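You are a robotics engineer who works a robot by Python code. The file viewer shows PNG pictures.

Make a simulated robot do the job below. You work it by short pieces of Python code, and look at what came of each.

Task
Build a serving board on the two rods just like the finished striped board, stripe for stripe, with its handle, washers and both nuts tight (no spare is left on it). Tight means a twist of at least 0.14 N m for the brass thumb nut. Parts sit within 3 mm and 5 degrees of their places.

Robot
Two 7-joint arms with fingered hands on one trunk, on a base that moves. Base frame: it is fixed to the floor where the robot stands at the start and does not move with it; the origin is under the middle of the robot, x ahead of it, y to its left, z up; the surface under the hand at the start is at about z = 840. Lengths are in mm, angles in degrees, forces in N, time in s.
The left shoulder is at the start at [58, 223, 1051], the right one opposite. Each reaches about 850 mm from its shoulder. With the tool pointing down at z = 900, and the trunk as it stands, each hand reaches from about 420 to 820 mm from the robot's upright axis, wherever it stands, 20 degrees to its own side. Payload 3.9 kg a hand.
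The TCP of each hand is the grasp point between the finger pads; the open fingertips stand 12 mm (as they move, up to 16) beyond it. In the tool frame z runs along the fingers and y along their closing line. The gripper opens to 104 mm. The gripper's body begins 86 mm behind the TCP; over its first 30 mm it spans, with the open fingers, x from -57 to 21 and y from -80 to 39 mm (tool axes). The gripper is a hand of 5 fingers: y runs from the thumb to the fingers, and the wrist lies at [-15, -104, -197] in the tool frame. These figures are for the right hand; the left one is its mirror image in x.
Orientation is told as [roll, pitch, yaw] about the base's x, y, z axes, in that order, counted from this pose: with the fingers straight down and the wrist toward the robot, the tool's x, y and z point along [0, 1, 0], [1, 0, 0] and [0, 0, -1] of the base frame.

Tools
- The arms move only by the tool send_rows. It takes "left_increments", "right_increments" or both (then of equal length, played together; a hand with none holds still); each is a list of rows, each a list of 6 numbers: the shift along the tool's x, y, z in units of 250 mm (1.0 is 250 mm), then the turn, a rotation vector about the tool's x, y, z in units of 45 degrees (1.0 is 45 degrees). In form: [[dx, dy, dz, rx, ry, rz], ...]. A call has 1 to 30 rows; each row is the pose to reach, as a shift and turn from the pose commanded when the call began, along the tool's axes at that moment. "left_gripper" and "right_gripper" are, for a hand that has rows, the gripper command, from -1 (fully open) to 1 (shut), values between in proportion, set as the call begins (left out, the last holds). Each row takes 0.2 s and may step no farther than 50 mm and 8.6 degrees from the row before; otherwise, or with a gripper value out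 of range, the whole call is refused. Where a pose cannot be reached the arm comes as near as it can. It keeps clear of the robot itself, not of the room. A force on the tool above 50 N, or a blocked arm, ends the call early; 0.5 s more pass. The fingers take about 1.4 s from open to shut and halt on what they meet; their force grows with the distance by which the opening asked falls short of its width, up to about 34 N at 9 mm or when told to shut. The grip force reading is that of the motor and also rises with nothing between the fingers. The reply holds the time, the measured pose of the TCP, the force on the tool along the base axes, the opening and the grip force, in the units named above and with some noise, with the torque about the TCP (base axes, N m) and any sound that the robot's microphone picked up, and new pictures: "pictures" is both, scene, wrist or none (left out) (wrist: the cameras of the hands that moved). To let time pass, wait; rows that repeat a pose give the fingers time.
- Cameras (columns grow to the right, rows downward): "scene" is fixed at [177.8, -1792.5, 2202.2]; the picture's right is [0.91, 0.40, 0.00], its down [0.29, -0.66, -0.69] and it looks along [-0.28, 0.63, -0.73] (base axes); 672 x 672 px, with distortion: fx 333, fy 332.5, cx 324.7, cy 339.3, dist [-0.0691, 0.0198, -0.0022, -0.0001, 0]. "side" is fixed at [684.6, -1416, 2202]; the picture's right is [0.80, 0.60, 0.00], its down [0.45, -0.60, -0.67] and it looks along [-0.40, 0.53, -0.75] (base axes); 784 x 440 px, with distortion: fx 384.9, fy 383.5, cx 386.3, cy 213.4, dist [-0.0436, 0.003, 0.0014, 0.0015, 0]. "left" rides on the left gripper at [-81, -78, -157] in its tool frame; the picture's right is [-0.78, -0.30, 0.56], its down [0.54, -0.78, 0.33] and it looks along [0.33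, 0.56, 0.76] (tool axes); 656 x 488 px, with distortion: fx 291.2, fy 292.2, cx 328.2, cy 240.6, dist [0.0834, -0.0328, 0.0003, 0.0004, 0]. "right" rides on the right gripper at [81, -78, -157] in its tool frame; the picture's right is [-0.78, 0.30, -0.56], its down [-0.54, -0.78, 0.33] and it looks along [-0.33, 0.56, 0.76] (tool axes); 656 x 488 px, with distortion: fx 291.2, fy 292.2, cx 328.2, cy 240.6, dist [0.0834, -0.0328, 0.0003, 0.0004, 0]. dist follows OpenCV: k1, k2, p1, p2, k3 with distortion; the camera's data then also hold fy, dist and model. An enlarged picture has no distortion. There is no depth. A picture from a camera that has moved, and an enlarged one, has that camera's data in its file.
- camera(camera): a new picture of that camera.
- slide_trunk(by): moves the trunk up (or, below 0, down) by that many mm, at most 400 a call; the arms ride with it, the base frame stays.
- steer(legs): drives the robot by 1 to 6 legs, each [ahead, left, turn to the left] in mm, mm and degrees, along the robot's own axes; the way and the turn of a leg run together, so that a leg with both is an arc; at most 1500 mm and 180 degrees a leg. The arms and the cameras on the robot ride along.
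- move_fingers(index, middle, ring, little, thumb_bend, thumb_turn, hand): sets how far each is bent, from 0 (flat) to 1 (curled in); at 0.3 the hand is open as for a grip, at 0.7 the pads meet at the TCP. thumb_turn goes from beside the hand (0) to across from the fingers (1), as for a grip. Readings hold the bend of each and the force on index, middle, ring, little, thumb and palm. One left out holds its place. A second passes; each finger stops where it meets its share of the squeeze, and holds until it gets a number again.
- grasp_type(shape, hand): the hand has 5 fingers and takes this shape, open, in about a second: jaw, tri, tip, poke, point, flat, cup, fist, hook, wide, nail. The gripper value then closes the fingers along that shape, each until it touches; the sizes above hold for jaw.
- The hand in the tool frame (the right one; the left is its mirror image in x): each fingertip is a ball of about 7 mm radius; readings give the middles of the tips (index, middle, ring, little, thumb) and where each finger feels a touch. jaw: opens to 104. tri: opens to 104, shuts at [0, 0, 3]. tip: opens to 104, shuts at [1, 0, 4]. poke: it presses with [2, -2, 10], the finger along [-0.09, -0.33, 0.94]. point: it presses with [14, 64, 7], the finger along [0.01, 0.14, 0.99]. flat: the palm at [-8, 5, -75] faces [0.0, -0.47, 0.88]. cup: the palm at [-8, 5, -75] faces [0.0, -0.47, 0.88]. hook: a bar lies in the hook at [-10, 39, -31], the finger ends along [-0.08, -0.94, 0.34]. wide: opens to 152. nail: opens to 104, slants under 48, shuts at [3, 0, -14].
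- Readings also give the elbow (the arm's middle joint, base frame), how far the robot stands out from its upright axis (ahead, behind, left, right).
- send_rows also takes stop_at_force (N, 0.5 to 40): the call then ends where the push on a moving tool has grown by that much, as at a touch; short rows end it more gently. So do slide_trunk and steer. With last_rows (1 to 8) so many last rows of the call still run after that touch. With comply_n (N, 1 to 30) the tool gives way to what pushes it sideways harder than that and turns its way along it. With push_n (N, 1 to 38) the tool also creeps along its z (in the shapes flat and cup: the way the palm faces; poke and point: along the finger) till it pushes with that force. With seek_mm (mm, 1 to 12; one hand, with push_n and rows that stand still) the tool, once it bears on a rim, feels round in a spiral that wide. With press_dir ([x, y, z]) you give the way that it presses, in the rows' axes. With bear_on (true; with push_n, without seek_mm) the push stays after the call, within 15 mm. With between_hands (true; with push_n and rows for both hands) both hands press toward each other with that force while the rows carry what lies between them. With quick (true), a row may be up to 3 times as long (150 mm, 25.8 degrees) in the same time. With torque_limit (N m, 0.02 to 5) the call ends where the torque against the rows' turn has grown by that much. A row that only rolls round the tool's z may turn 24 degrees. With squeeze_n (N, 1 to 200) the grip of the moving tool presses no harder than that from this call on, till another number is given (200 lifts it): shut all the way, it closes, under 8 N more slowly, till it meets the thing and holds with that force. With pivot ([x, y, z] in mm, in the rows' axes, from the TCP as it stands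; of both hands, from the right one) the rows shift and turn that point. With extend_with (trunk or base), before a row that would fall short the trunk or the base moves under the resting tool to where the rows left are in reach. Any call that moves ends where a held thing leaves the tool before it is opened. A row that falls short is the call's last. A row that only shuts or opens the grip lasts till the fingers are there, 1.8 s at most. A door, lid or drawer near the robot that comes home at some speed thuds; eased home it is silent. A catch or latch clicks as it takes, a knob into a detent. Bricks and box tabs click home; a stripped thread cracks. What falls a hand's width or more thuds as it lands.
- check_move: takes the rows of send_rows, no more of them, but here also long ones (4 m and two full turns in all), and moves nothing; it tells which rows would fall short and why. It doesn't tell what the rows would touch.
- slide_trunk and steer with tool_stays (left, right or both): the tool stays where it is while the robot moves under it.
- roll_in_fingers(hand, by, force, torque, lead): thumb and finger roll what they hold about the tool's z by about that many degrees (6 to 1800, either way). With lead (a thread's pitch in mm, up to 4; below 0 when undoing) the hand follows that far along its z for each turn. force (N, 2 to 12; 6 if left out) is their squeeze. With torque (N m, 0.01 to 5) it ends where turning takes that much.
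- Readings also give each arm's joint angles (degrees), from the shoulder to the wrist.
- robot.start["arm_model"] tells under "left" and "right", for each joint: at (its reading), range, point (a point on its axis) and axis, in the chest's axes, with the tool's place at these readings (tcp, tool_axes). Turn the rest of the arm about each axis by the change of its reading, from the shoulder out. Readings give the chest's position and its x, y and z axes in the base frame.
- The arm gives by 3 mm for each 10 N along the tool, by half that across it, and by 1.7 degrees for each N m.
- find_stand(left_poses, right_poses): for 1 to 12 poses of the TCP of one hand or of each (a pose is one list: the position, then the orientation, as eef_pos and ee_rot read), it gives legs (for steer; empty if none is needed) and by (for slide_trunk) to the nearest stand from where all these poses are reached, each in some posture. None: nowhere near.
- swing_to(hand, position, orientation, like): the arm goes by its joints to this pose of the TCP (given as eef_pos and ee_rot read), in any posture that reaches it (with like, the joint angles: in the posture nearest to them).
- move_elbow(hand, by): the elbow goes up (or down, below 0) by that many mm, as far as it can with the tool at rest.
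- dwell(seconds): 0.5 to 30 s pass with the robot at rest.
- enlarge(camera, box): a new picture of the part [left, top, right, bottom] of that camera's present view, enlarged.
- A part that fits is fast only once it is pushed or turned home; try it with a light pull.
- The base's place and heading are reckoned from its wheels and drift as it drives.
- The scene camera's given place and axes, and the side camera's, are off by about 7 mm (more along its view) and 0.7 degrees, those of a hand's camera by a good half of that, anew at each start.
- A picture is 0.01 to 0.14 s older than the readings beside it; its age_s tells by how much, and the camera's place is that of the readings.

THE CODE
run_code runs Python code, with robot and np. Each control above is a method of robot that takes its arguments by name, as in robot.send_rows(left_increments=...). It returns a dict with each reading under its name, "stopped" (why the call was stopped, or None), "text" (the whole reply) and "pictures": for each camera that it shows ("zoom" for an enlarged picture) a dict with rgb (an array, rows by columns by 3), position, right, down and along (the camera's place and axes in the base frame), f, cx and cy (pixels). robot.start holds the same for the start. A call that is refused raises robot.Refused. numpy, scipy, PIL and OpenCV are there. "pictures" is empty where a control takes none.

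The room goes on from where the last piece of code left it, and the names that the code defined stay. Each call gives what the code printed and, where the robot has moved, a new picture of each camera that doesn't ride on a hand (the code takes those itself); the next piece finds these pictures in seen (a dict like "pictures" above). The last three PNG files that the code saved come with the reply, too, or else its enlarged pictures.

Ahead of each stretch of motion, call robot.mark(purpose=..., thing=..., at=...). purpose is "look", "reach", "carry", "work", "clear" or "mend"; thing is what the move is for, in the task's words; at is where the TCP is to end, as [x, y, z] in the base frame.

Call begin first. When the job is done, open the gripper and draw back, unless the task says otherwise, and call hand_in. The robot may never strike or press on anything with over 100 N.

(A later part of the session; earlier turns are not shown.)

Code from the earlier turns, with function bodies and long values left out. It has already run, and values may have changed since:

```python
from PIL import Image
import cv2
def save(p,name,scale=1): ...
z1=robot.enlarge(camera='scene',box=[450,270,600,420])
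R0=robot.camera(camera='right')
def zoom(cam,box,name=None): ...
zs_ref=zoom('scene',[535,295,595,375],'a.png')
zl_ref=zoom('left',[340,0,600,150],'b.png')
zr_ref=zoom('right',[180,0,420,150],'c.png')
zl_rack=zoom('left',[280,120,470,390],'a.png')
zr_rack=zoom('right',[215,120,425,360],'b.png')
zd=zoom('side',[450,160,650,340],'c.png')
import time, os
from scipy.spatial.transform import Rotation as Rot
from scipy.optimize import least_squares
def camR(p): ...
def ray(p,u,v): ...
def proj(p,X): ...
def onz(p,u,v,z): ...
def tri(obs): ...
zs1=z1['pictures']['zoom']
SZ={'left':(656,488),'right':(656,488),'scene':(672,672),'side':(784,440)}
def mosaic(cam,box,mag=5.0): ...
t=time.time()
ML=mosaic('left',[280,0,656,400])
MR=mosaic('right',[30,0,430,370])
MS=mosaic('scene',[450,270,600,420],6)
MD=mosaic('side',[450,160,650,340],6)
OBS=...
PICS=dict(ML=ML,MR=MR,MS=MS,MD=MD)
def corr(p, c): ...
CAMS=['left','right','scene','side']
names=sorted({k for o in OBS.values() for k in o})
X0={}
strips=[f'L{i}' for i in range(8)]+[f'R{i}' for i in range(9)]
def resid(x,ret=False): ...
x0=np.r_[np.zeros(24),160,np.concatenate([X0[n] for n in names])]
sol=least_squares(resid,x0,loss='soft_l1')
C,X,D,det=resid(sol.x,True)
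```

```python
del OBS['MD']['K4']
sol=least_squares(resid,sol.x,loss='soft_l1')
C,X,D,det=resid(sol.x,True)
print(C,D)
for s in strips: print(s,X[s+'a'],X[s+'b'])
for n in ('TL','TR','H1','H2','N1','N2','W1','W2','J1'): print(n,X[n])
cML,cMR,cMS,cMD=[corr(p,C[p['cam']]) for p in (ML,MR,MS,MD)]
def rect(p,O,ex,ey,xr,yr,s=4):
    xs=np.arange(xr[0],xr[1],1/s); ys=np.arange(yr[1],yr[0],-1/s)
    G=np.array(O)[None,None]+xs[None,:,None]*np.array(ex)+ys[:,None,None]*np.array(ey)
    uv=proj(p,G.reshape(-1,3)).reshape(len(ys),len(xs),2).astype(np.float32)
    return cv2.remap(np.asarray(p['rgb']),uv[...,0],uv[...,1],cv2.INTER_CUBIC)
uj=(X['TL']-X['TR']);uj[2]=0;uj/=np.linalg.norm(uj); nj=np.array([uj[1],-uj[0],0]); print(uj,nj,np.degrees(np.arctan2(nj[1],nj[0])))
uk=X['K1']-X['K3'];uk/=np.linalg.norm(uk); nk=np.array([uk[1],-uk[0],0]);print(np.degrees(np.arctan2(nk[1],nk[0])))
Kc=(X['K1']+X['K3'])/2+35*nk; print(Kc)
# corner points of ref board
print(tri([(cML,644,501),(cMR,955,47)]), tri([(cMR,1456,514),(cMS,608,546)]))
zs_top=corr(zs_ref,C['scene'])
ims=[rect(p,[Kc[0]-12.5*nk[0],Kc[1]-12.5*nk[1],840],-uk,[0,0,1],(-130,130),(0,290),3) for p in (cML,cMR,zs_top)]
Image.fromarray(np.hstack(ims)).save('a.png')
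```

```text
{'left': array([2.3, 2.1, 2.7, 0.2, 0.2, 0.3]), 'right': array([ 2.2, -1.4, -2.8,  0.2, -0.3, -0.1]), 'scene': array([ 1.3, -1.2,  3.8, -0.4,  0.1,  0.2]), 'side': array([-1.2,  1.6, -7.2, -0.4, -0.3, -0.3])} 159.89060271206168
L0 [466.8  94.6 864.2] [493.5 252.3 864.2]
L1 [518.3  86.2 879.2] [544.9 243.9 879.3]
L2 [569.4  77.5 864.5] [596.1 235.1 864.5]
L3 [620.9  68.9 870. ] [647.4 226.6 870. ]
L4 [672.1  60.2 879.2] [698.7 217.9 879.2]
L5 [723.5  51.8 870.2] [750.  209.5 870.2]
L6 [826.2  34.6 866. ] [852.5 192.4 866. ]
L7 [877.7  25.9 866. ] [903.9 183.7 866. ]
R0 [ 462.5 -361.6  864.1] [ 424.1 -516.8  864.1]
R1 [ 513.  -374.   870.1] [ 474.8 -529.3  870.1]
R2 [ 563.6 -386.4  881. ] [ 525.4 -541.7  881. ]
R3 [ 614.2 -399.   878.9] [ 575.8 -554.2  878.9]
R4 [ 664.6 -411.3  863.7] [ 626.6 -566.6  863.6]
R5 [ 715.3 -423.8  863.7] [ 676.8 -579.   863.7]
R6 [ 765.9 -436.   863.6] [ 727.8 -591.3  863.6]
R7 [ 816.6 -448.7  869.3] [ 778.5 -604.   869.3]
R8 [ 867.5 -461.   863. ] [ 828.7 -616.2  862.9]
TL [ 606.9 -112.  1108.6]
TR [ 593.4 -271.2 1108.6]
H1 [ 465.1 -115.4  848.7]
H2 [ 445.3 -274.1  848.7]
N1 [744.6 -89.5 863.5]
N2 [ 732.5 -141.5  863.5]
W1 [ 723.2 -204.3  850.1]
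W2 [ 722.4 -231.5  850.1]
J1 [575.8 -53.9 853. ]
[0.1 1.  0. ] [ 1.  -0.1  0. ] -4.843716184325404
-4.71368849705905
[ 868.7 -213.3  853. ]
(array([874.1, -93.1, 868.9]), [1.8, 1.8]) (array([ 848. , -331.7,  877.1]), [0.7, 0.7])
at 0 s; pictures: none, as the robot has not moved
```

View /workdir/runs/start0/a.png

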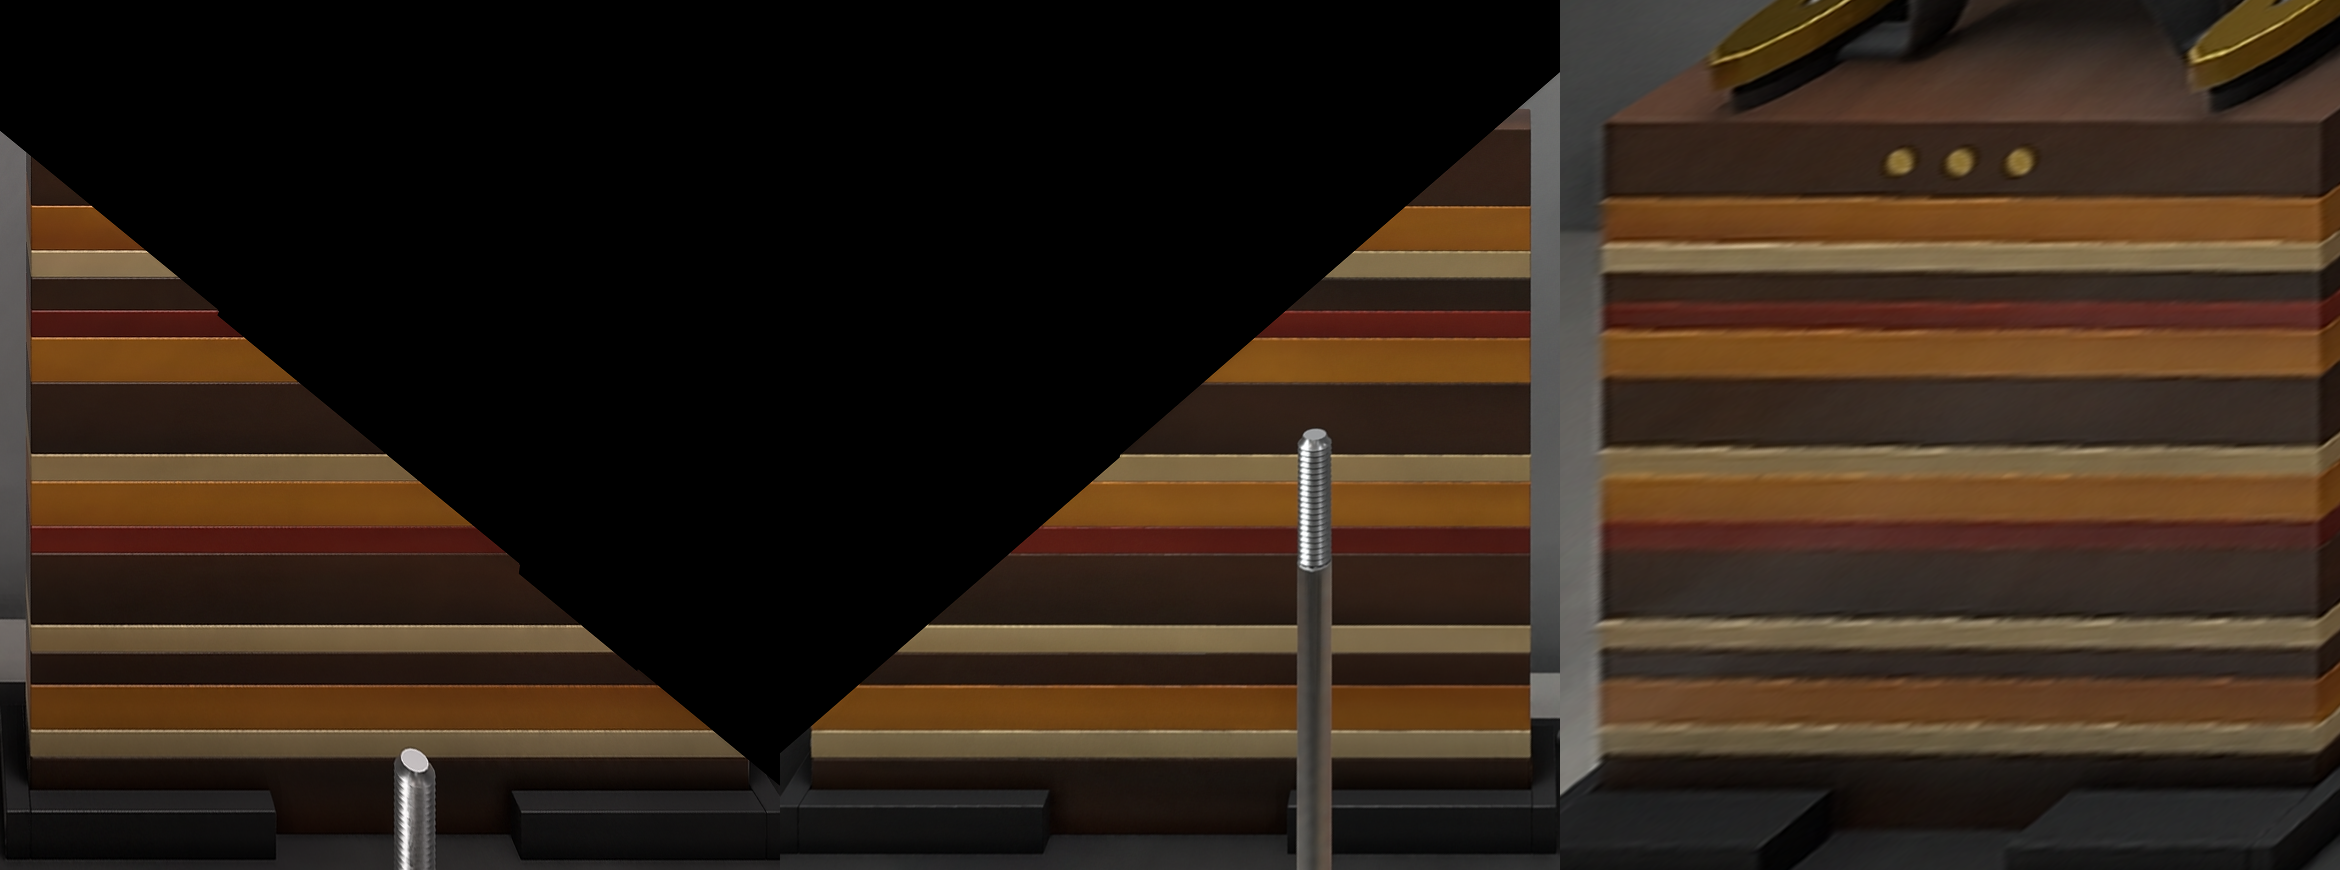

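```python
SC={s:(X[s+'a']+X[s+'b'])/2 for s in strips}
def yaw_of(a,b):
    d=a-b
    if d[1]<0:d=-d
    return -np.degrees(np.arctan2(d[0],d[1]))
SY={s:yaw_of(X[s+'a'],X[s+'b']) for s in strips}
print({s:round(SY[s],1) for s in strips})
JC=(X['TL']+X['TR'])/2; JY=yaw_of(X['TL'],X['TR']); print(JC,JY)
lp=[[*SC[s][:2],860,0,0,SY[s]] for s in('L0','L2','L7')]+[[*JC[:2],1130,0,0,JY],[*JC[:2],885,0,0,JY],[*X['TL'][:2],1120,0,0,JY],[*X['N1'][:2],858,0,0,JY]]
rp=[[*SC[s][:2],860,0,0,SY[s]] for s in('R0','R4','R8')]+[[*JC[:2],1130,0,0,JY],[*JC[:2],885,0,0,JY],[*X['TR'][:2],1120,0,0,JY],[*X['W2'][:2],858,0,0,JY],[455,-195,875,0,0,-7]]
lp=np.array(lp).round(1).tolist();rp=np.array(rp).round(1).tolist()
print(robot.find_stand(left_poses=lp,right_poses=rp)['text'])
print(robot.find_stand(left_poses=lp[1:],right_poses=rp[1:-1])['text'])
zt=zoom('scene',[565,300,590,335],'a.png')
zt2=zoom('side',[605,212,645,262],'b.png')
zt3=zoom('side',[370,130,530,300],'c.png')
```

```text
{'L0': np.float64(-9.6), 'L1': np.float64(-9.5), 'L2': np.float64(-9.6), 'L3': np.float64(-9.5), 'L4': np.float64(-9.6), 'L5': np.float64(-9.5), 'L6': np.float64(-9.5), 'L7': np.float64(-9.4), 'R0': np.float64(-13.9), 'R1': np.float64(-13.8), 'R2': np.float64(-13.8), 'R3': np.float64(-13.9), 'R4': np.float64(-13.7), 'R5': np.float64(-13.9), 'R6': np.float64(-13.8), 'R7': np.float64(-13.8), 'R8': np.float64(-14.0)}
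[ 600.1 -191.6 1108.6] -4.843716184325404
legs: [[225.0, -150.0, 0.0]]
by: 200.0
legs: [[225.0, -225.0, 0.0]]
by: 0.0
at 0 s; pictures: scene, side, a.png, b.png, c.png
```

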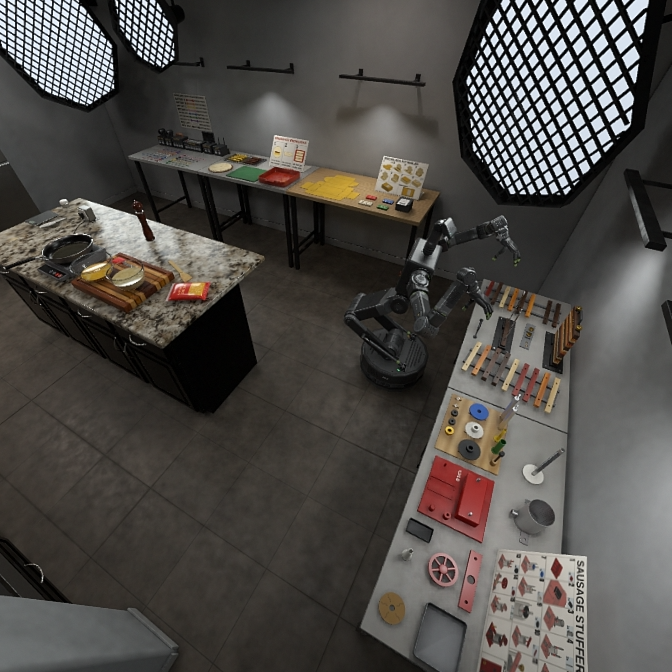

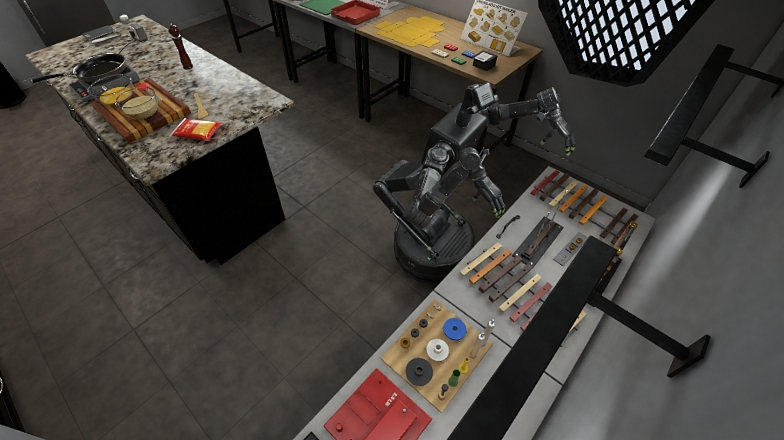

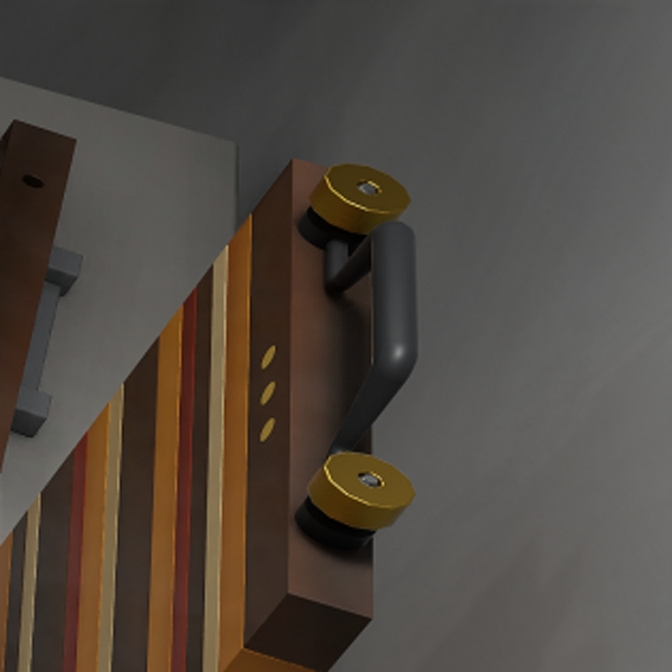

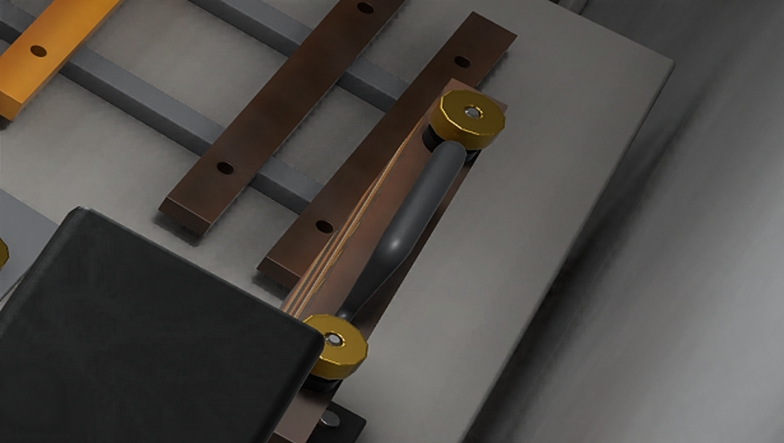

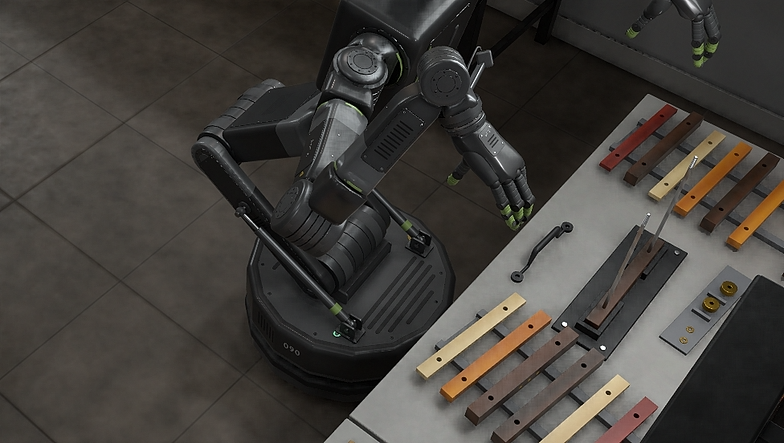

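```python
AM=robot.start['arm_model']
R00=np.array([[0,1,0],[1,0,0],[0,0,-1]],float).T
def Rof(rpy): return Rot.from_euler('xyz',rpy,degrees=True).as_matrix()@R00
def rpyof(R): return Rot.from_matrix(R@R00.T).as_euler('xyz',degrees=True)
def fk(h,q):
    m=AM[h]; R=np.eye(3); t=np.zeros(3); pts=[]
    for i in range(7):
        p=np.array(m['point'][i]); a=np.array(m['axis'][i]); a=a/np.linalg.norm(a)
        pts.append(R@p+t)
        Ri=Rot.from_rotvec(a*np.radians(q[i]-m['at'][i])).as_matrix()
        t=t+R@(p-Ri@p); R=R@Ri
    return R@np.array(m['tcp'])+t, R@np.array(m['tool_axes']).T, np.array(pts)
def ik(h,P,Rt,cp,cR,q0,wreg=0.02):
    Pc=cR.T@(np.array(P)-cp); Rc=cR.T@Rt; rg=np.array(AM[h]['range'])
    def f(q):
        p,R,_=fk(h,q); return np.r_[p-Pc,Rot.from_matrix(R@Rc.T).as_rotvec()*300,wreg*(q-q0)]
    s=least_squares(f,np.clip(q0,rg[:,0]+.1,rg[:,1]-.1),bounds=(rg[:,0],rg[:,1]),max_nfev=60)
    return s.x,np.linalg.norm(s.fun[:6]),cR@fk(h,s.x)[2][3]+cp
for h in('left','right'):
    p,R,pts=fk(h,AM[h]['at']); print(np.linalg.norm(pts[3]-pts[1]),np.linalg.norm(pts[5]-pts[3]))
    print(max(np.linalg.norm(fk(h,[0,0,0,e,0,0,0])[2][5]-pts[1]) for e in range(2,30)), np.linalg.norm(fk(h,[0,0,0,144,0,0,0])[2][5]-pts[1]))
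print('edge',onz(cMR,0,1062,840),onz(cMR,1270,1830,840),onz(cML,1848,1602,840),onz(cMD,585,46,840),onz(cMS,717,213,840))
print(robot.start.keys())
top=rect(cMD,[0,0,855],[0,-1,0],[1,0,0],(-330,680),(380,960),1.6)
Image.fromarray(top).save('a.png')
for base in ([150,-190,0],[180,-190,-5],[200,-190,-5],[225,-150,0]):
  for by in (100,200):
    tilt=9.7 if by==0 else 3
    Rb=Rot.from_euler('z',base[2],degrees=True).as_matrix()
    cp=np.array([base[0],base[1],0])+Rb@np.array([10,0,1057+by]); cR=Rb@Rot.from_euler('y',tilt,degrees=True).as_matrix()
    out=[]
    for h,ps in(('left',lp),('right',rp)):
        sg=1 if h=='left' else -1
        sh=cp+cR@np.array([38.4,223*sg,0])
        out.append([int(np.linalg.norm(np.array(p[:3])+Rof(p[3:])@np.array([15*sg,-104,-197])-sh)) for p in ps])
    print(base,by,out)
```

```text
328.260887100489 303.0332985003463
631.2751583831315 234.00158070510602
328.2172146612667 303.051711758901
631.1877904624367 234.08454481575646
edge [ 405.4 -129.4  840. ] [ 377.5 -474.6  840. ] [ 404.4 -134.5  840. ] [443.2 328.6 840. ] [998.7 285.5 840. ]
dict_keys(['stopped', 'text', 'time', 'left_eef_pos', 'left_ee_rot', 'left_wrist_force', 'left_torque', 'left_gripper_width', 'left_gripper_force', 'left_shape', 'left_bend', 'left_finger forces', 'left_fingertips', 'left_joint angles', 'left_elbow', 'right_eef_pos', 'right_ee_rot', 'right_wrist_force', 'right_torque', 'right_gripper_width', 'right_gripper_force', 'right_shape', 'right_bend', 'right_finger forces', 'right_fingertips', 'right_joint angles', 'right_elbow', 'trunk travel left (down, up)', 'robot x, y, heading', 'stands out', 'chest position', 'chest axes', 'pictures', 'arm_model'])
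[150, -190, 0] 100 [[269, 338, 609, 399, 367, 367, 465], [171, 362, 565, 404, 373, 358, 465, 276]]
[150, -190, 0] 200 [[319, 379, 633, 367, 399, 335, 496], [243, 401, 591, 373, 405, 326, 496, 320]]
[180, -190, -5] 100 [[242, 301, 562, 361, 325, 325, 417], [163, 352, 555, 399, 367, 351, 457, 273]]
[180, -190, -5] 200 [[297, 346, 588, 325, 361, 288, 452], [237, 391, 581, 367, 399, 318, 488, 318]]
[200, -190, -5] 100 [[232, 285, 543, 347, 310, 309, 398], [147, 333, 535, 385, 352, 336, 439, 263]]
[200, -190, -5] 200 [[288, 333, 569, 310, 348, 271, 434], [226, 374, 562, 352, 385, 301, 472, 310]]
[225, -150, 0] 100 [[196, 258, 530, 371, 337, 325, 406], [130, 304, 504, 330, 291, 285, 383, 208]]
[225, -150, 0] 200 [[261, 310, 557, 337, 371, 288, 441], [215, 349, 533, 291, 331, 243, 420, 265]]
at 0 s; pictures: a.png
```

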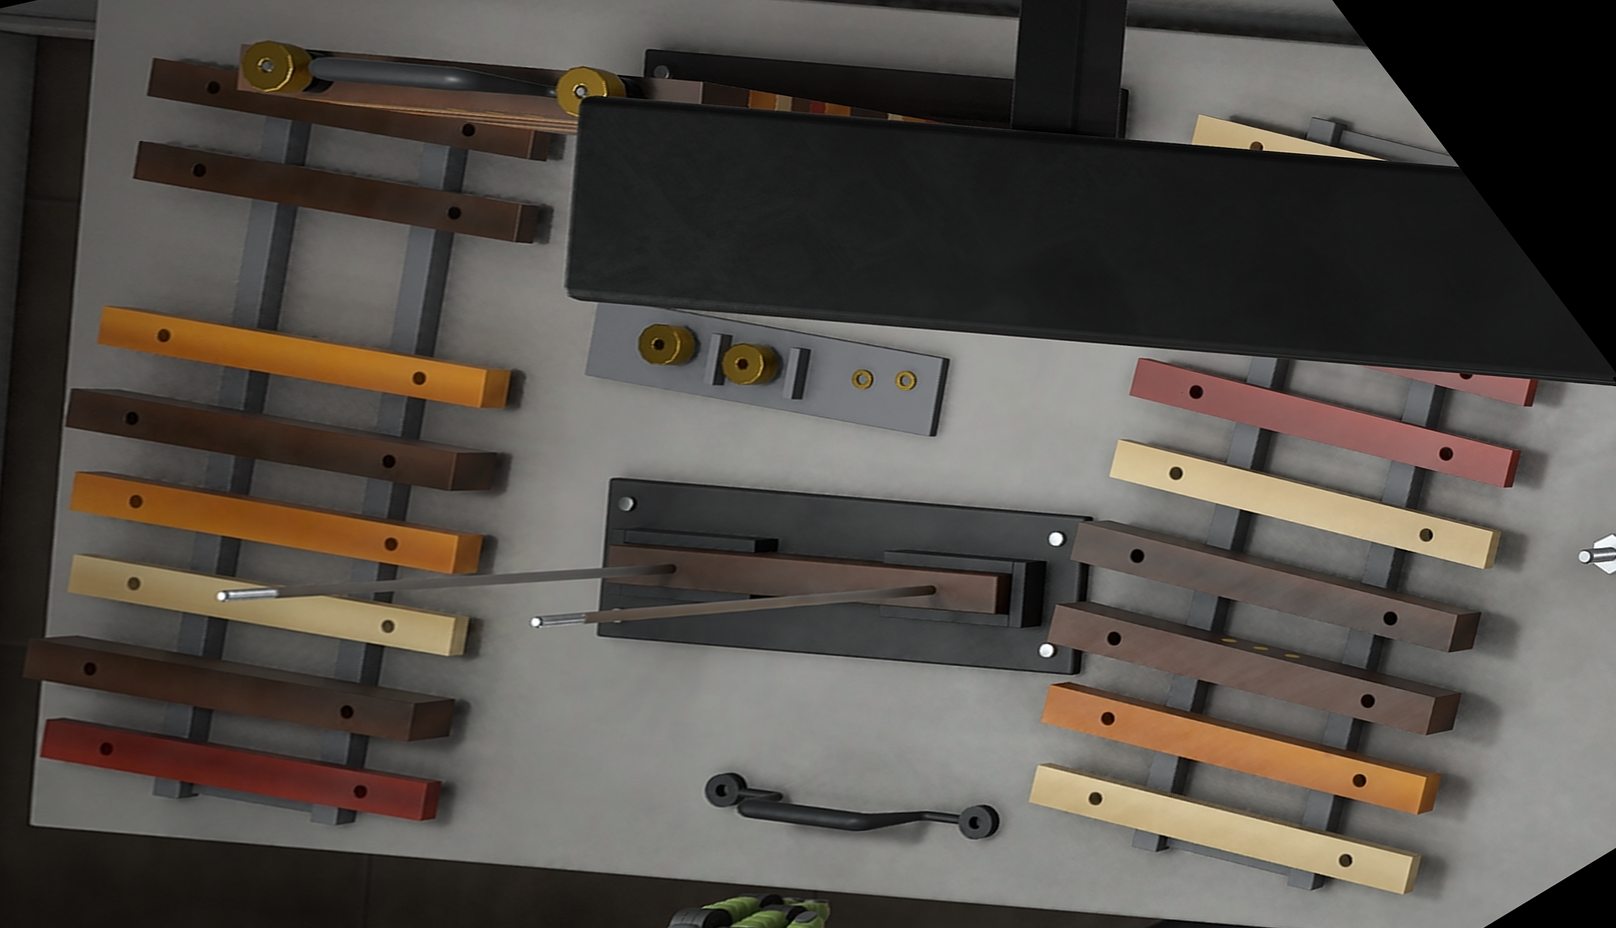

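```python
robot.mark(purpose='reach',thing='the stand in front of the two rods',at=[383,-363,1285])
r=robot.slide_trunk(by=200)
print(r['text'])
```

```text
time: 3.1
left_eef_pos: [479.1, 60.7, 1349.0]
left_ee_rot: [-0.1, -0.1, 0.1]
left_wrist_force: [-0.1, -0.6, 0.5]
left_torque: [-0.03, 0.02, -0.03]
left_gripper_width: 103.4
left_gripper_force: 0.1
left_shape: jaw
left_bend: [0.3, 0.3, 0.3, 0.3, 0.3, 0.97]
left_finger forces: [0.1, 0.1, 0.1, 0.0, 0.0, 0.1]
left_fingertips: [[-5.4, 57.8, 3.1], [11.5, 59.1, 3.3], [28.3, 60.2, -0.2], [43.2, 57.7, -18.8], [-0.3, -59.8, 1.5]]
left_joint angles: [105.2, 17.0, -55.0, 87.0, 65.1, -115.0, 57.9]
left_elbow: [314.2, 305.1, 1352.0]
right_eef_pos: [383.0, -364.7, 1284.9]
right_ee_rot: [0.0, 0.0, 0.0]
right_wrist_force: [-0.3, 0.1, 0.1]
right_torque: [0.0, -0.02, -0.01]
right_gripper_width: 103.4
right_gripper_force: 0.0
right_shape: jaw
right_bend: [0.3, 0.3, 0.3, 0.3, 0.3, 0.97]
right_finger forces: [0.0, 0.0, 0.0, 0.0, 0.1, 0.0]
right_fingertips: [[5.8, 57.1, 3.7], [-10.4, 58.7, 3.9], [-27.3, 58.9, 0.2], [-42.7, 56.8, -18.8], [-0.5, -59.0, 1.8]]
right_joint angles: [81.5, 68.8, -31.2, 113.3, -98.5, 109.5, -145.1]
right_elbow: [142.4, -524.6, 1254.6]
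trunk travel left (down, up): [-375.0, 16.0]
robot x, y, heading: [-1.6, 0.7, -0.0]
stands out: [555.0, 317.0, 378.0, 604.0]
chest position: [-28.1, -3.1, 1258.6]
chest axes: [[1.0, 0.0, -0.0032], [0.0, 1.0, 0.0016], [0.0032, -0.0016, 1.0]]
at 3 s; pictures: scene, side
```

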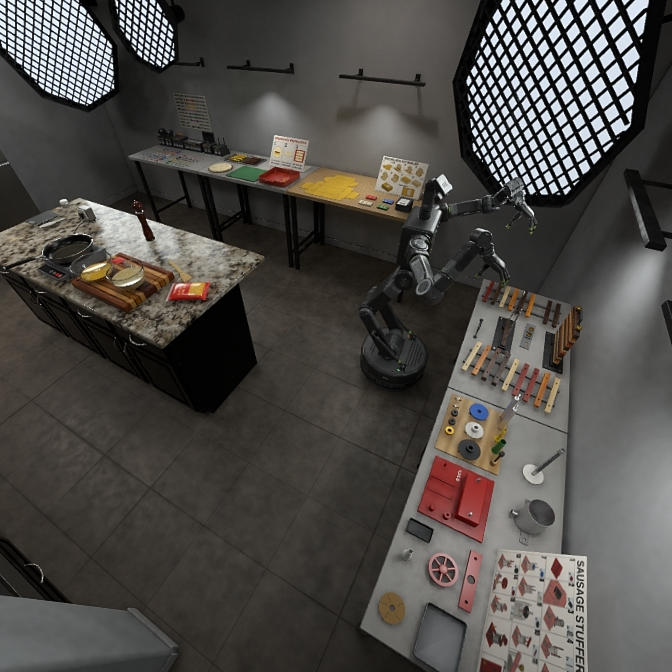

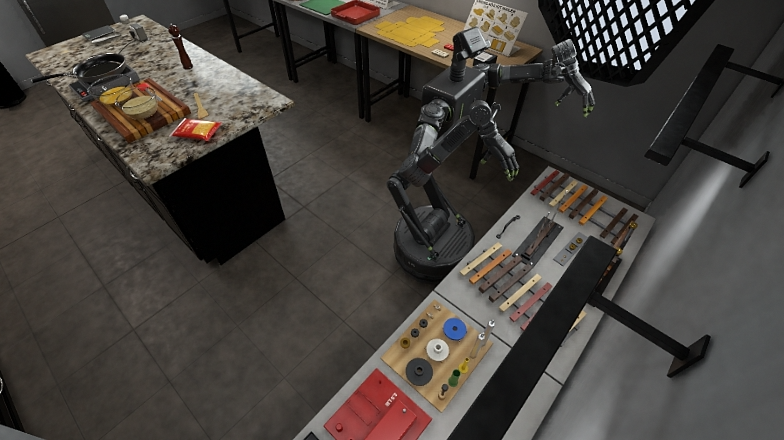

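```python
Q={'left':np.array(r['left_joint angles']),'right':np.array(r['right_joint angles'])}
def evalbase(base,full=False):
    Rb=Rot.from_euler('z',base[2],degrees=True).as_matrix()
    cp=np.array([base[0],base[1],0])+Rb@np.array([-26.5,-3.8,1258.6]); cR=Rb
    out=[]
    for h,ps in(('left',lp),('right',rp)):
        sg=1 if h=='left' else -1
        sh=cp+cR@np.array([38.4,223*sg,0])
        out.append([int(np.linalg.norm(np.array(p[:3])+Rof(p[3:])@np.array([15*sg,-104,-197])-sh)) for p in ps])
        if full:
            for p in ps:
                q,e,el=ik(h,p[:3],Rof(p[3:]),cp,cR,np.array([40,45,-30,100,50*sg,-50*sg,50*sg]) if 0 else Q[h])
                print(h,np.array(p[:3]).round(),q.round(),round(e,1),el.round())
    return out
for base in ([180,-190,-5],[200,-190,-5],[190,-170,-8],[200,-170,-5],[200,-150,-5],[200,-170,0],[200,-190,-10],[190,-200,-10]):
    print(base,evalbase(base))
evalbase([195,-185,-7],True)
print(onz(cMR,1085,1790,0))
zq=zoom('scene',[330,180,530,400],'a.png')
```

```text
[180, -190, -5] [[317, 374, 623, 353, 389, 320, 485], [261, 424, 616, 396, 428, 350, 521, 338]]
[200, -190, -5] [[307, 360, 604, 337, 374, 302, 468], [249, 407, 597, 380, 413, 332, 504, 328]]
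[190, -170, -8] [[296, 351, 600, 347, 383, 308, 471], [264, 430, 621, 386, 419, 344, 516, 326]]
[200, -170, -5] [[296, 352, 601, 349, 385, 310, 472], [251, 411, 601, 369, 403, 324, 497, 315]]
[200, -150, -5] [[286, 344, 598, 362, 397, 320, 477], [254, 415, 606, 358, 393, 318, 491, 303]]
[200, -170, 0] [[305, 365, 619, 365, 400, 328, 489], [240, 394, 583, 352, 388, 306, 480, 306]]
[200, -190, -10] [[301, 349, 588, 320, 359, 284, 451], [261, 424, 616, 395, 427, 349, 520, 337]]
[190, -200, -10] [[311, 360, 599, 322, 361, 289, 457], [267, 432, 623, 408, 440, 362, 532, 349]]
left [480. 174. 860.] [  72.  102. -126.  130.    1.  -29.   80.] 0.0 [ 220.  361. 1263.]
left [583. 156. 860.] [ 56.  87. -98. 119.  22. -32.  70.] 0.0 [ 301.  353. 1236.]
left [891. 105. 860.] [ 59.  35. -59.  43.  63. -42.   2.] 0.0 [ 497.  174. 1123.]
left [ 600. -192. 1130.] [  80.   24.  -66.  123.   53. -113.   84.] 0.0 [ 550.  108. 1215.]
left [ 600. -192.  885.] [ 56.  28. -88. 114.  20. -89.  89.] 0.0 [ 498.  135. 1093.]
left [ 607. -112. 1120.] [  76.   39.  -62.  130.   55. -108.   78.] 0.0 [ 515.  193. 1206.]
left [745. -90. 858.] [ 55.  37. -77.  92.  28. -64.  66.] 0.0 [ 481.  186. 1106.]
right [ 443. -439.  860.] [  93.   41. -147.  138. -164.   77.  -49.] 28.1 [ 406. -647. 1257.]
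right [ 646. -489.  860.] [  36.   47.  -56.  104. -156.   67. -120.] 0.0 [ 296. -657. 1077.]
right [ 848. -539.  860.] [  62.   20.  -59.   37. -138.   46. -153.] 0.0 [ 447. -539. 1119.]
right [ 600. -192. 1130.] [  79.    8.  -66.  112. -133.  115.  -98.] 0.0 [ 496. -474. 1203.]
right [ 600. -192.  885.] [  51.   12.  -82.  104. -164.   92.  -98.] 0.0 [ 426. -492. 1059.]
right [ 593. -271. 1120.] [  75.   22.  -63.  122. -131.  112. -102.] 0.0 [ 467. -551. 1190.]
right [ 722. -232.  858.] [  52.   10.  -72.   79. -162.   73. -115.] 0.0 [ 433. -479. 1063.]
right [ 455. -195.  875.] [  56.   11. -105.  124. -164.  108.  -69.] 0.0 [ 438. -487. 1072.]
[ 497.8 -700.4    0. ]
at 3 s; pictures: a.png
```

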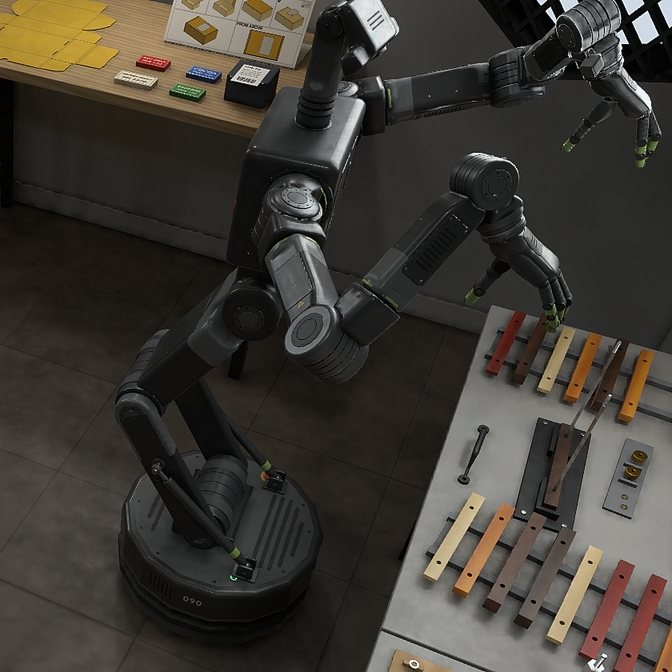

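```python
S=seen['scene'];Dd=seen['side']
print('bar',tri([(S,627,171),(Dd,722,46)]),tri([(S,646,246),(Dd,647,153)]))
print('lamp',tri([(S,503,203),(Dd,568,72)]),tri([(S,570,205),(Dd,640,84)]))
def swivels(h,P,rpy,cp,cR,flip):
    # analytic-ish scan over elbow swivel
    Rt=Rof(rpy); Pc=cR.T@(np.array(P)-cp); Rc=cR.T@Rt; rg=np.array(AM[h]['range'])
    res=[]; q=np.array([50,40,-60,100,40,-70,60.]) 
    for q3 in range(-145,1,10):
        def f(x):
            qq=np.r_[x[:2],q3,x[2:]];p,R,_=fk(h,qq); return np.r_[p-Pc,Rot.from_matrix(R@Rc.T).as_rotvec()*300]
        s=least_squares(f,np.delete(q,2),max_nfev=40); qq=np.r_[s.x[:2],q3,s.x[2:]]
        if np.linalg.norm(s.fun)>1: continue
        if (qq[5]>0)!=flip: qq[4]-=180;qq[5]*=-1;qq[6]-=180
        qq=(qq+180)%360-180
        m=np.min(np.minimum(qq-rg[:,0],rg[:,1]-qq)); res.append((round(m),qq.round(),(cR@fk(h,qq)[2][3]+cp).round()))
    return res
base=[200,-185,-5]
Rb=Rot.from_euler('z',base[2],degrees=True).as_matrix(); cp=np.array([base[0],base[1],0])+Rb@np.array([-26.5,-3.8,1258.6])
for p in rp+[[443,-439,1130,0,0,-14]]:
    for flip in (True,False):
        rs=swivels('right',p[:3],p[3:],cp,Rb,flip)
        print(np.round(p[:3]),flip,sum(m>0 for m,_,_ in rs),max(rs,key=lambda t:t[0]) if rs else None)
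```

```text
bar (array([ 831.8,  227.8, 1666.7]), [2.6, 2.6]) (array([ 750.6, -546.2, 1671.3]), [1.3, 1.3])
lamp (array([ 372.3,  343.3, 1371. ]), [4.4, 4.4]) (array([ 661.7,  159.7, 1495.7]), [3.1, 3.1])
[ 443. -439.  860.] True 0 (-12, array([ -25.,   31.,  -15.,  141.,  176.,   78., -137.]), array([  76., -568.,  996.]))
[ 443. -439.  860.] False 15 (3, array([  76.,   58., -135.,  141.,    1.,  -80.,  119.]), array([ 344., -695., 1201.]))
[ 646. -489.  860.] True 12 (13, array([  87.,   51., -125.,  107., -151.,   51.,  -81.]), array([ 389., -672., 1235.]))
[ 646. -489.  860.] False 15 (37, array([  72.,   55., -105.,  107.,   28.,  -56.,   88.]), array([ 361., -683., 1191.]))
[ 848. -539.  860.] True 13 (37, array([  75.,   27., -105.,   44., -111.,   35., -135.]), array([ 469., -568., 1180.]))
[ 848. -539.  860.] False 15 (42, array([  75.,   27., -105.,   44.,   69.,  -35.,   45.]), array([ 469., -568., 1180.]))
[ 600. -192. 1130.] True 8 (30, array([ 130.,    9., -115.,  114.,  -98.,   66.,  -74.]), array([ 445., -465., 1462.]))
[ 600. -192. 1130.] False 8 (30, array([ 130.,    9., -115.,  114.,   82.,  -66.,  106.]), array([ 445., -465., 1462.]))
[ 600. -192.  885.] True 8 (22, array([  91.,    4., -125.,  106., -138.,   72.,  -58.]), array([ 518., -447., 1253.]))
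[ 600. -192.  885.] False 11 (32, array([  82.,   10., -115.,  106.,   37.,  -79.,  113.]), array([ 509., -475., 1203.]))
[ 593. -271. 1120.] True 9 (20, array([ 135.,   20., -125.,  124., -102.,   59.,  -74.]), array([ 412., -524., 1475.]))
[ 593. -271. 1120.] False 9 (20, array([ 135.,   20., -125.,  124.,   78.,  -59.,  106.]), array([ 412., -524., 1475.]))
[ 722. -232.  858.] True 9 (25, array([  80.,   11., -115.,   82., -139.,   59.,  -84.]), array([ 507., -481., 1198.]))
[ 722. -232.  858.] False 14 (37, array([ 67.,  14., -95.,  82.,  31., -68.,  83.]), array([ 482., -498., 1132.]))
[ 455. -195.  875.] True 6 (18, array([  80.,    0., -125.,  126., -145.,   97.,  -41.]), array([ 513., -424., 1190.]))
[ 455. -195.  875.] False 10 (18, array([  80.,    0., -125.,  126.,   35.,  -97.,  139.]), array([ 513., -424., 1190.]))
[ 443 -439 1130] True 0 (-14, array([ 165.,   61., -145.,  158., -102.,   71.,  -82.]), array([ 227., -694., 1420.]))
[ 443 -439 1130] False 0 (-14, array([ 165.,   61., -145.,  158.,   78.,  -71.,   98.]), array([ 227., -694., 1420.]))
at 3 s; pictures: none, as the robot has not moved
```

```python
za=zoom('scene',[440,0,672,232],'a.png'); zb=zoom('side',[500,0,784,160],'b.png')
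za=corr(za,C['scene']);zb=corr(zb,C['side'])
```

```text
at 3 s; pictures: a.png, b.png
```

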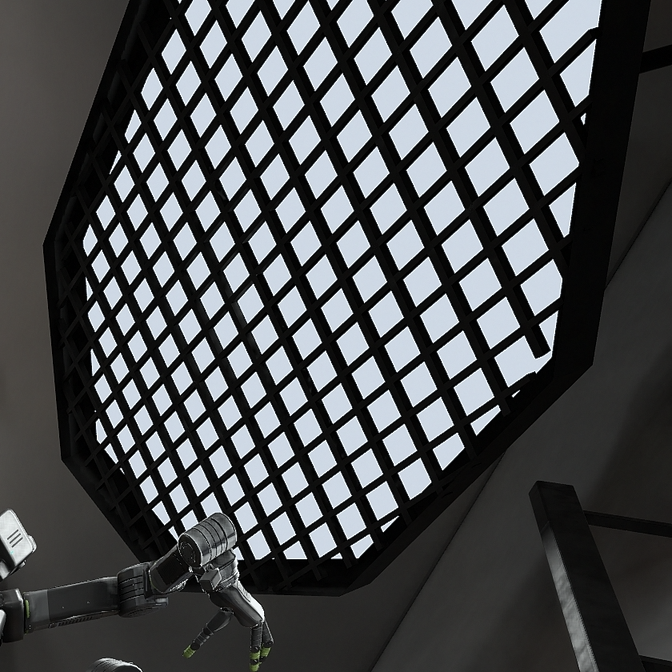

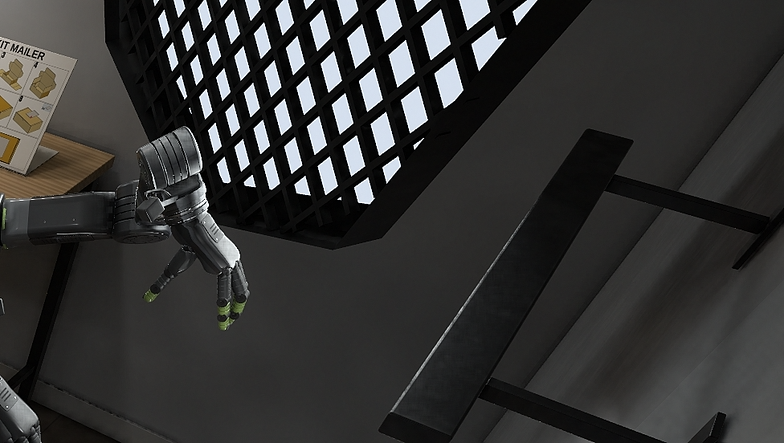

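```python
print(tri([(za,335,597),(zb,332,249)]),tri([(za,371,585),(zb,383,238)]),tri([(za,62,460),(zb,105,42)]))
print(tri([(za,537,481),(zb,586,129)]),tri([(za,573,486),(zb,634,141)]))
```

```text
(array([ 618.3,  122.4, 1473.2]), [0.6, 0.6]) (array([ 669.3,  155.4, 1491.7]), [1.5, 1.5]) (array([  70.5,  625.5, 1483.5]), [0.1, 0.1])
(array([ 804.9,  141.1, 1686.6]), [0.0, 0.0]) (array([ 854.3,  143.5, 1685.1]), [0.1, 0.1])
at 3 s; pictures: none, as the robot has not moved
```

```python
za2=corr(zoom('scene',[480,165,560,245],'a.png'),C['scene']); zb2=corr(zoom('side',[520,30,660,110],'b.png'),C['side'])
print(tri([(za,163,591),(zb,185,220)]))
print(proj(za2,r['left_elbow']),proj(zb2,r['left_elbow']))
```

```text
(array([ 365.4,  402.3, 1317.8]), [3.2, 3.2])
[[ 87.4 341.6]] [[193.8 237.9]]
at 3 s; pictures: a.png, b.png
```

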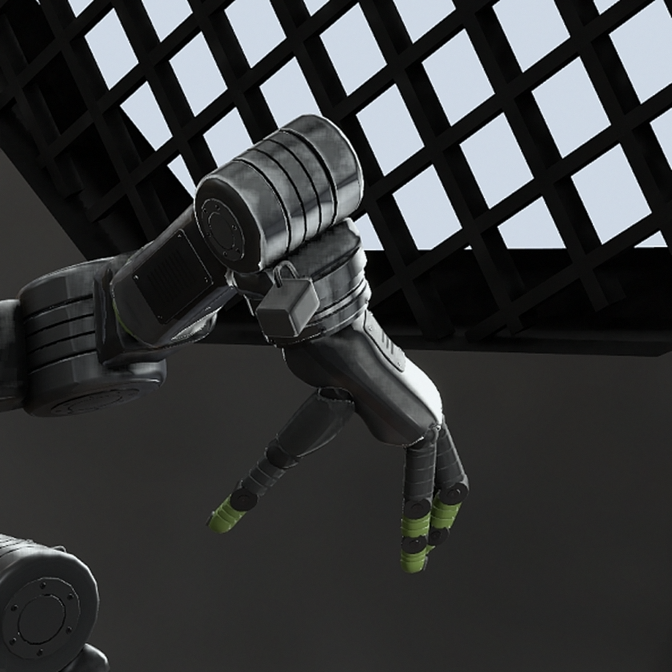

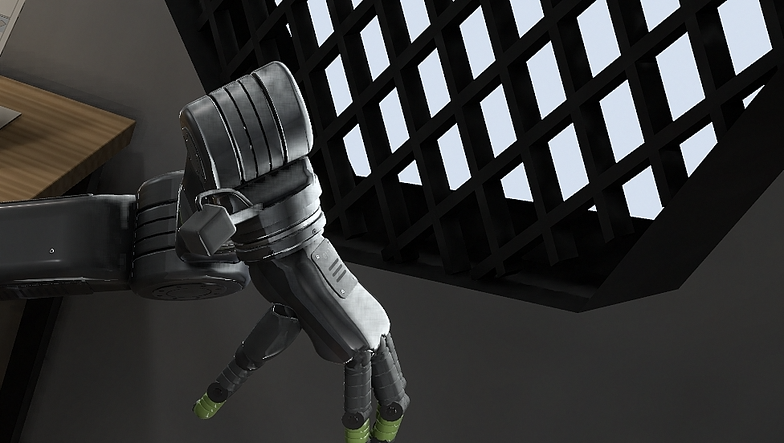

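```python
robot.mark(purpose='reach',thing='the stand in front of the two rods',at=[550,-582,1285])
r=robot.steer(legs=[[208,-178,-5]])
print(r['text'])
L1p=robot.camera(camera='left')['pictures']['left']; R1p=robot.camera(camera='right')['pictures']['right']
save(L1p,'a.png',1.5);save(R1p,'b.png',1.5)
```

```text
time: 5.6
left_eef_pos: [683.8, -167.8, 1348.8]
left_ee_rot: [0.2, 0.1, -4.9]
left_wrist_force: [0.6, -0.7, 0.0]
left_torque: [-0.05, 0.04, 0.01]
left_gripper_width: 103.4
left_gripper_force: 0.1
left_shape: jaw
left_bend: [0.3, 0.3, 0.3, 0.3, 0.3, 0.97]
left_finger forces: [0.1, 0.1, 0.0, 0.0, 0.0, 0.1]
left_fingertips: [[-5.4, 57.8, 3.1], [11.5, 59.1, 3.3], [28.3, 60.2, -0.2], [43.2, 57.7, -18.8], [-0.3, -59.8, 1.5]]
left_joint angles: [105.3, 16.9, -55.0, 86.8, 65.1, -115.0, 57.9]
left_elbow: [541.2, 90.0, 1351.4]
right_eef_pos: [551.7, -582.0, 1284.5]
right_ee_rot: [0.1, 0.0, -4.9]
right_wrist_force: [0.8, 1.0, 0.5]
right_torque: [-0.02, 0.01, 0.0]
right_gripper_width: 103.4
right_gripper_force: 0.2
right_shape: jaw
right_bend: [0.3, 0.3, 0.3, 0.3, 0.3, 0.97]
right_finger forces: [0.0, 0.0, 0.1, 0.0, 0.0, 0.1]
right_fingertips: [[5.8, 57.1, 3.7], [-10.4, 58.7, 3.9], [-27.3, 58.9, 0.2], [-42.7, 56.8, -18.8], [-0.5, -59.0, 1.8]]
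right_joint angles: [81.6, 68.8, -31.2, 113.1, -98.4, 109.6, -145.2]
right_elbow: [293.5, -721.1, 1258.2]
trunk travel left (down, up): [-372.0, 19.0]
robot x, y, heading: [196.6, -187.4, -5.0]
stands out: [557.0, 316.0, 376.0, 605.0]
chest position: [173.8, -185.7, 1257.5]
chest axes: [[0.9962, -0.0869, -0.0043], [0.0869, 0.9962, 0.0025], [0.0041, -0.0029, 1.0]]
at 6 s; pictures: scene, side, a.png, b.png
```

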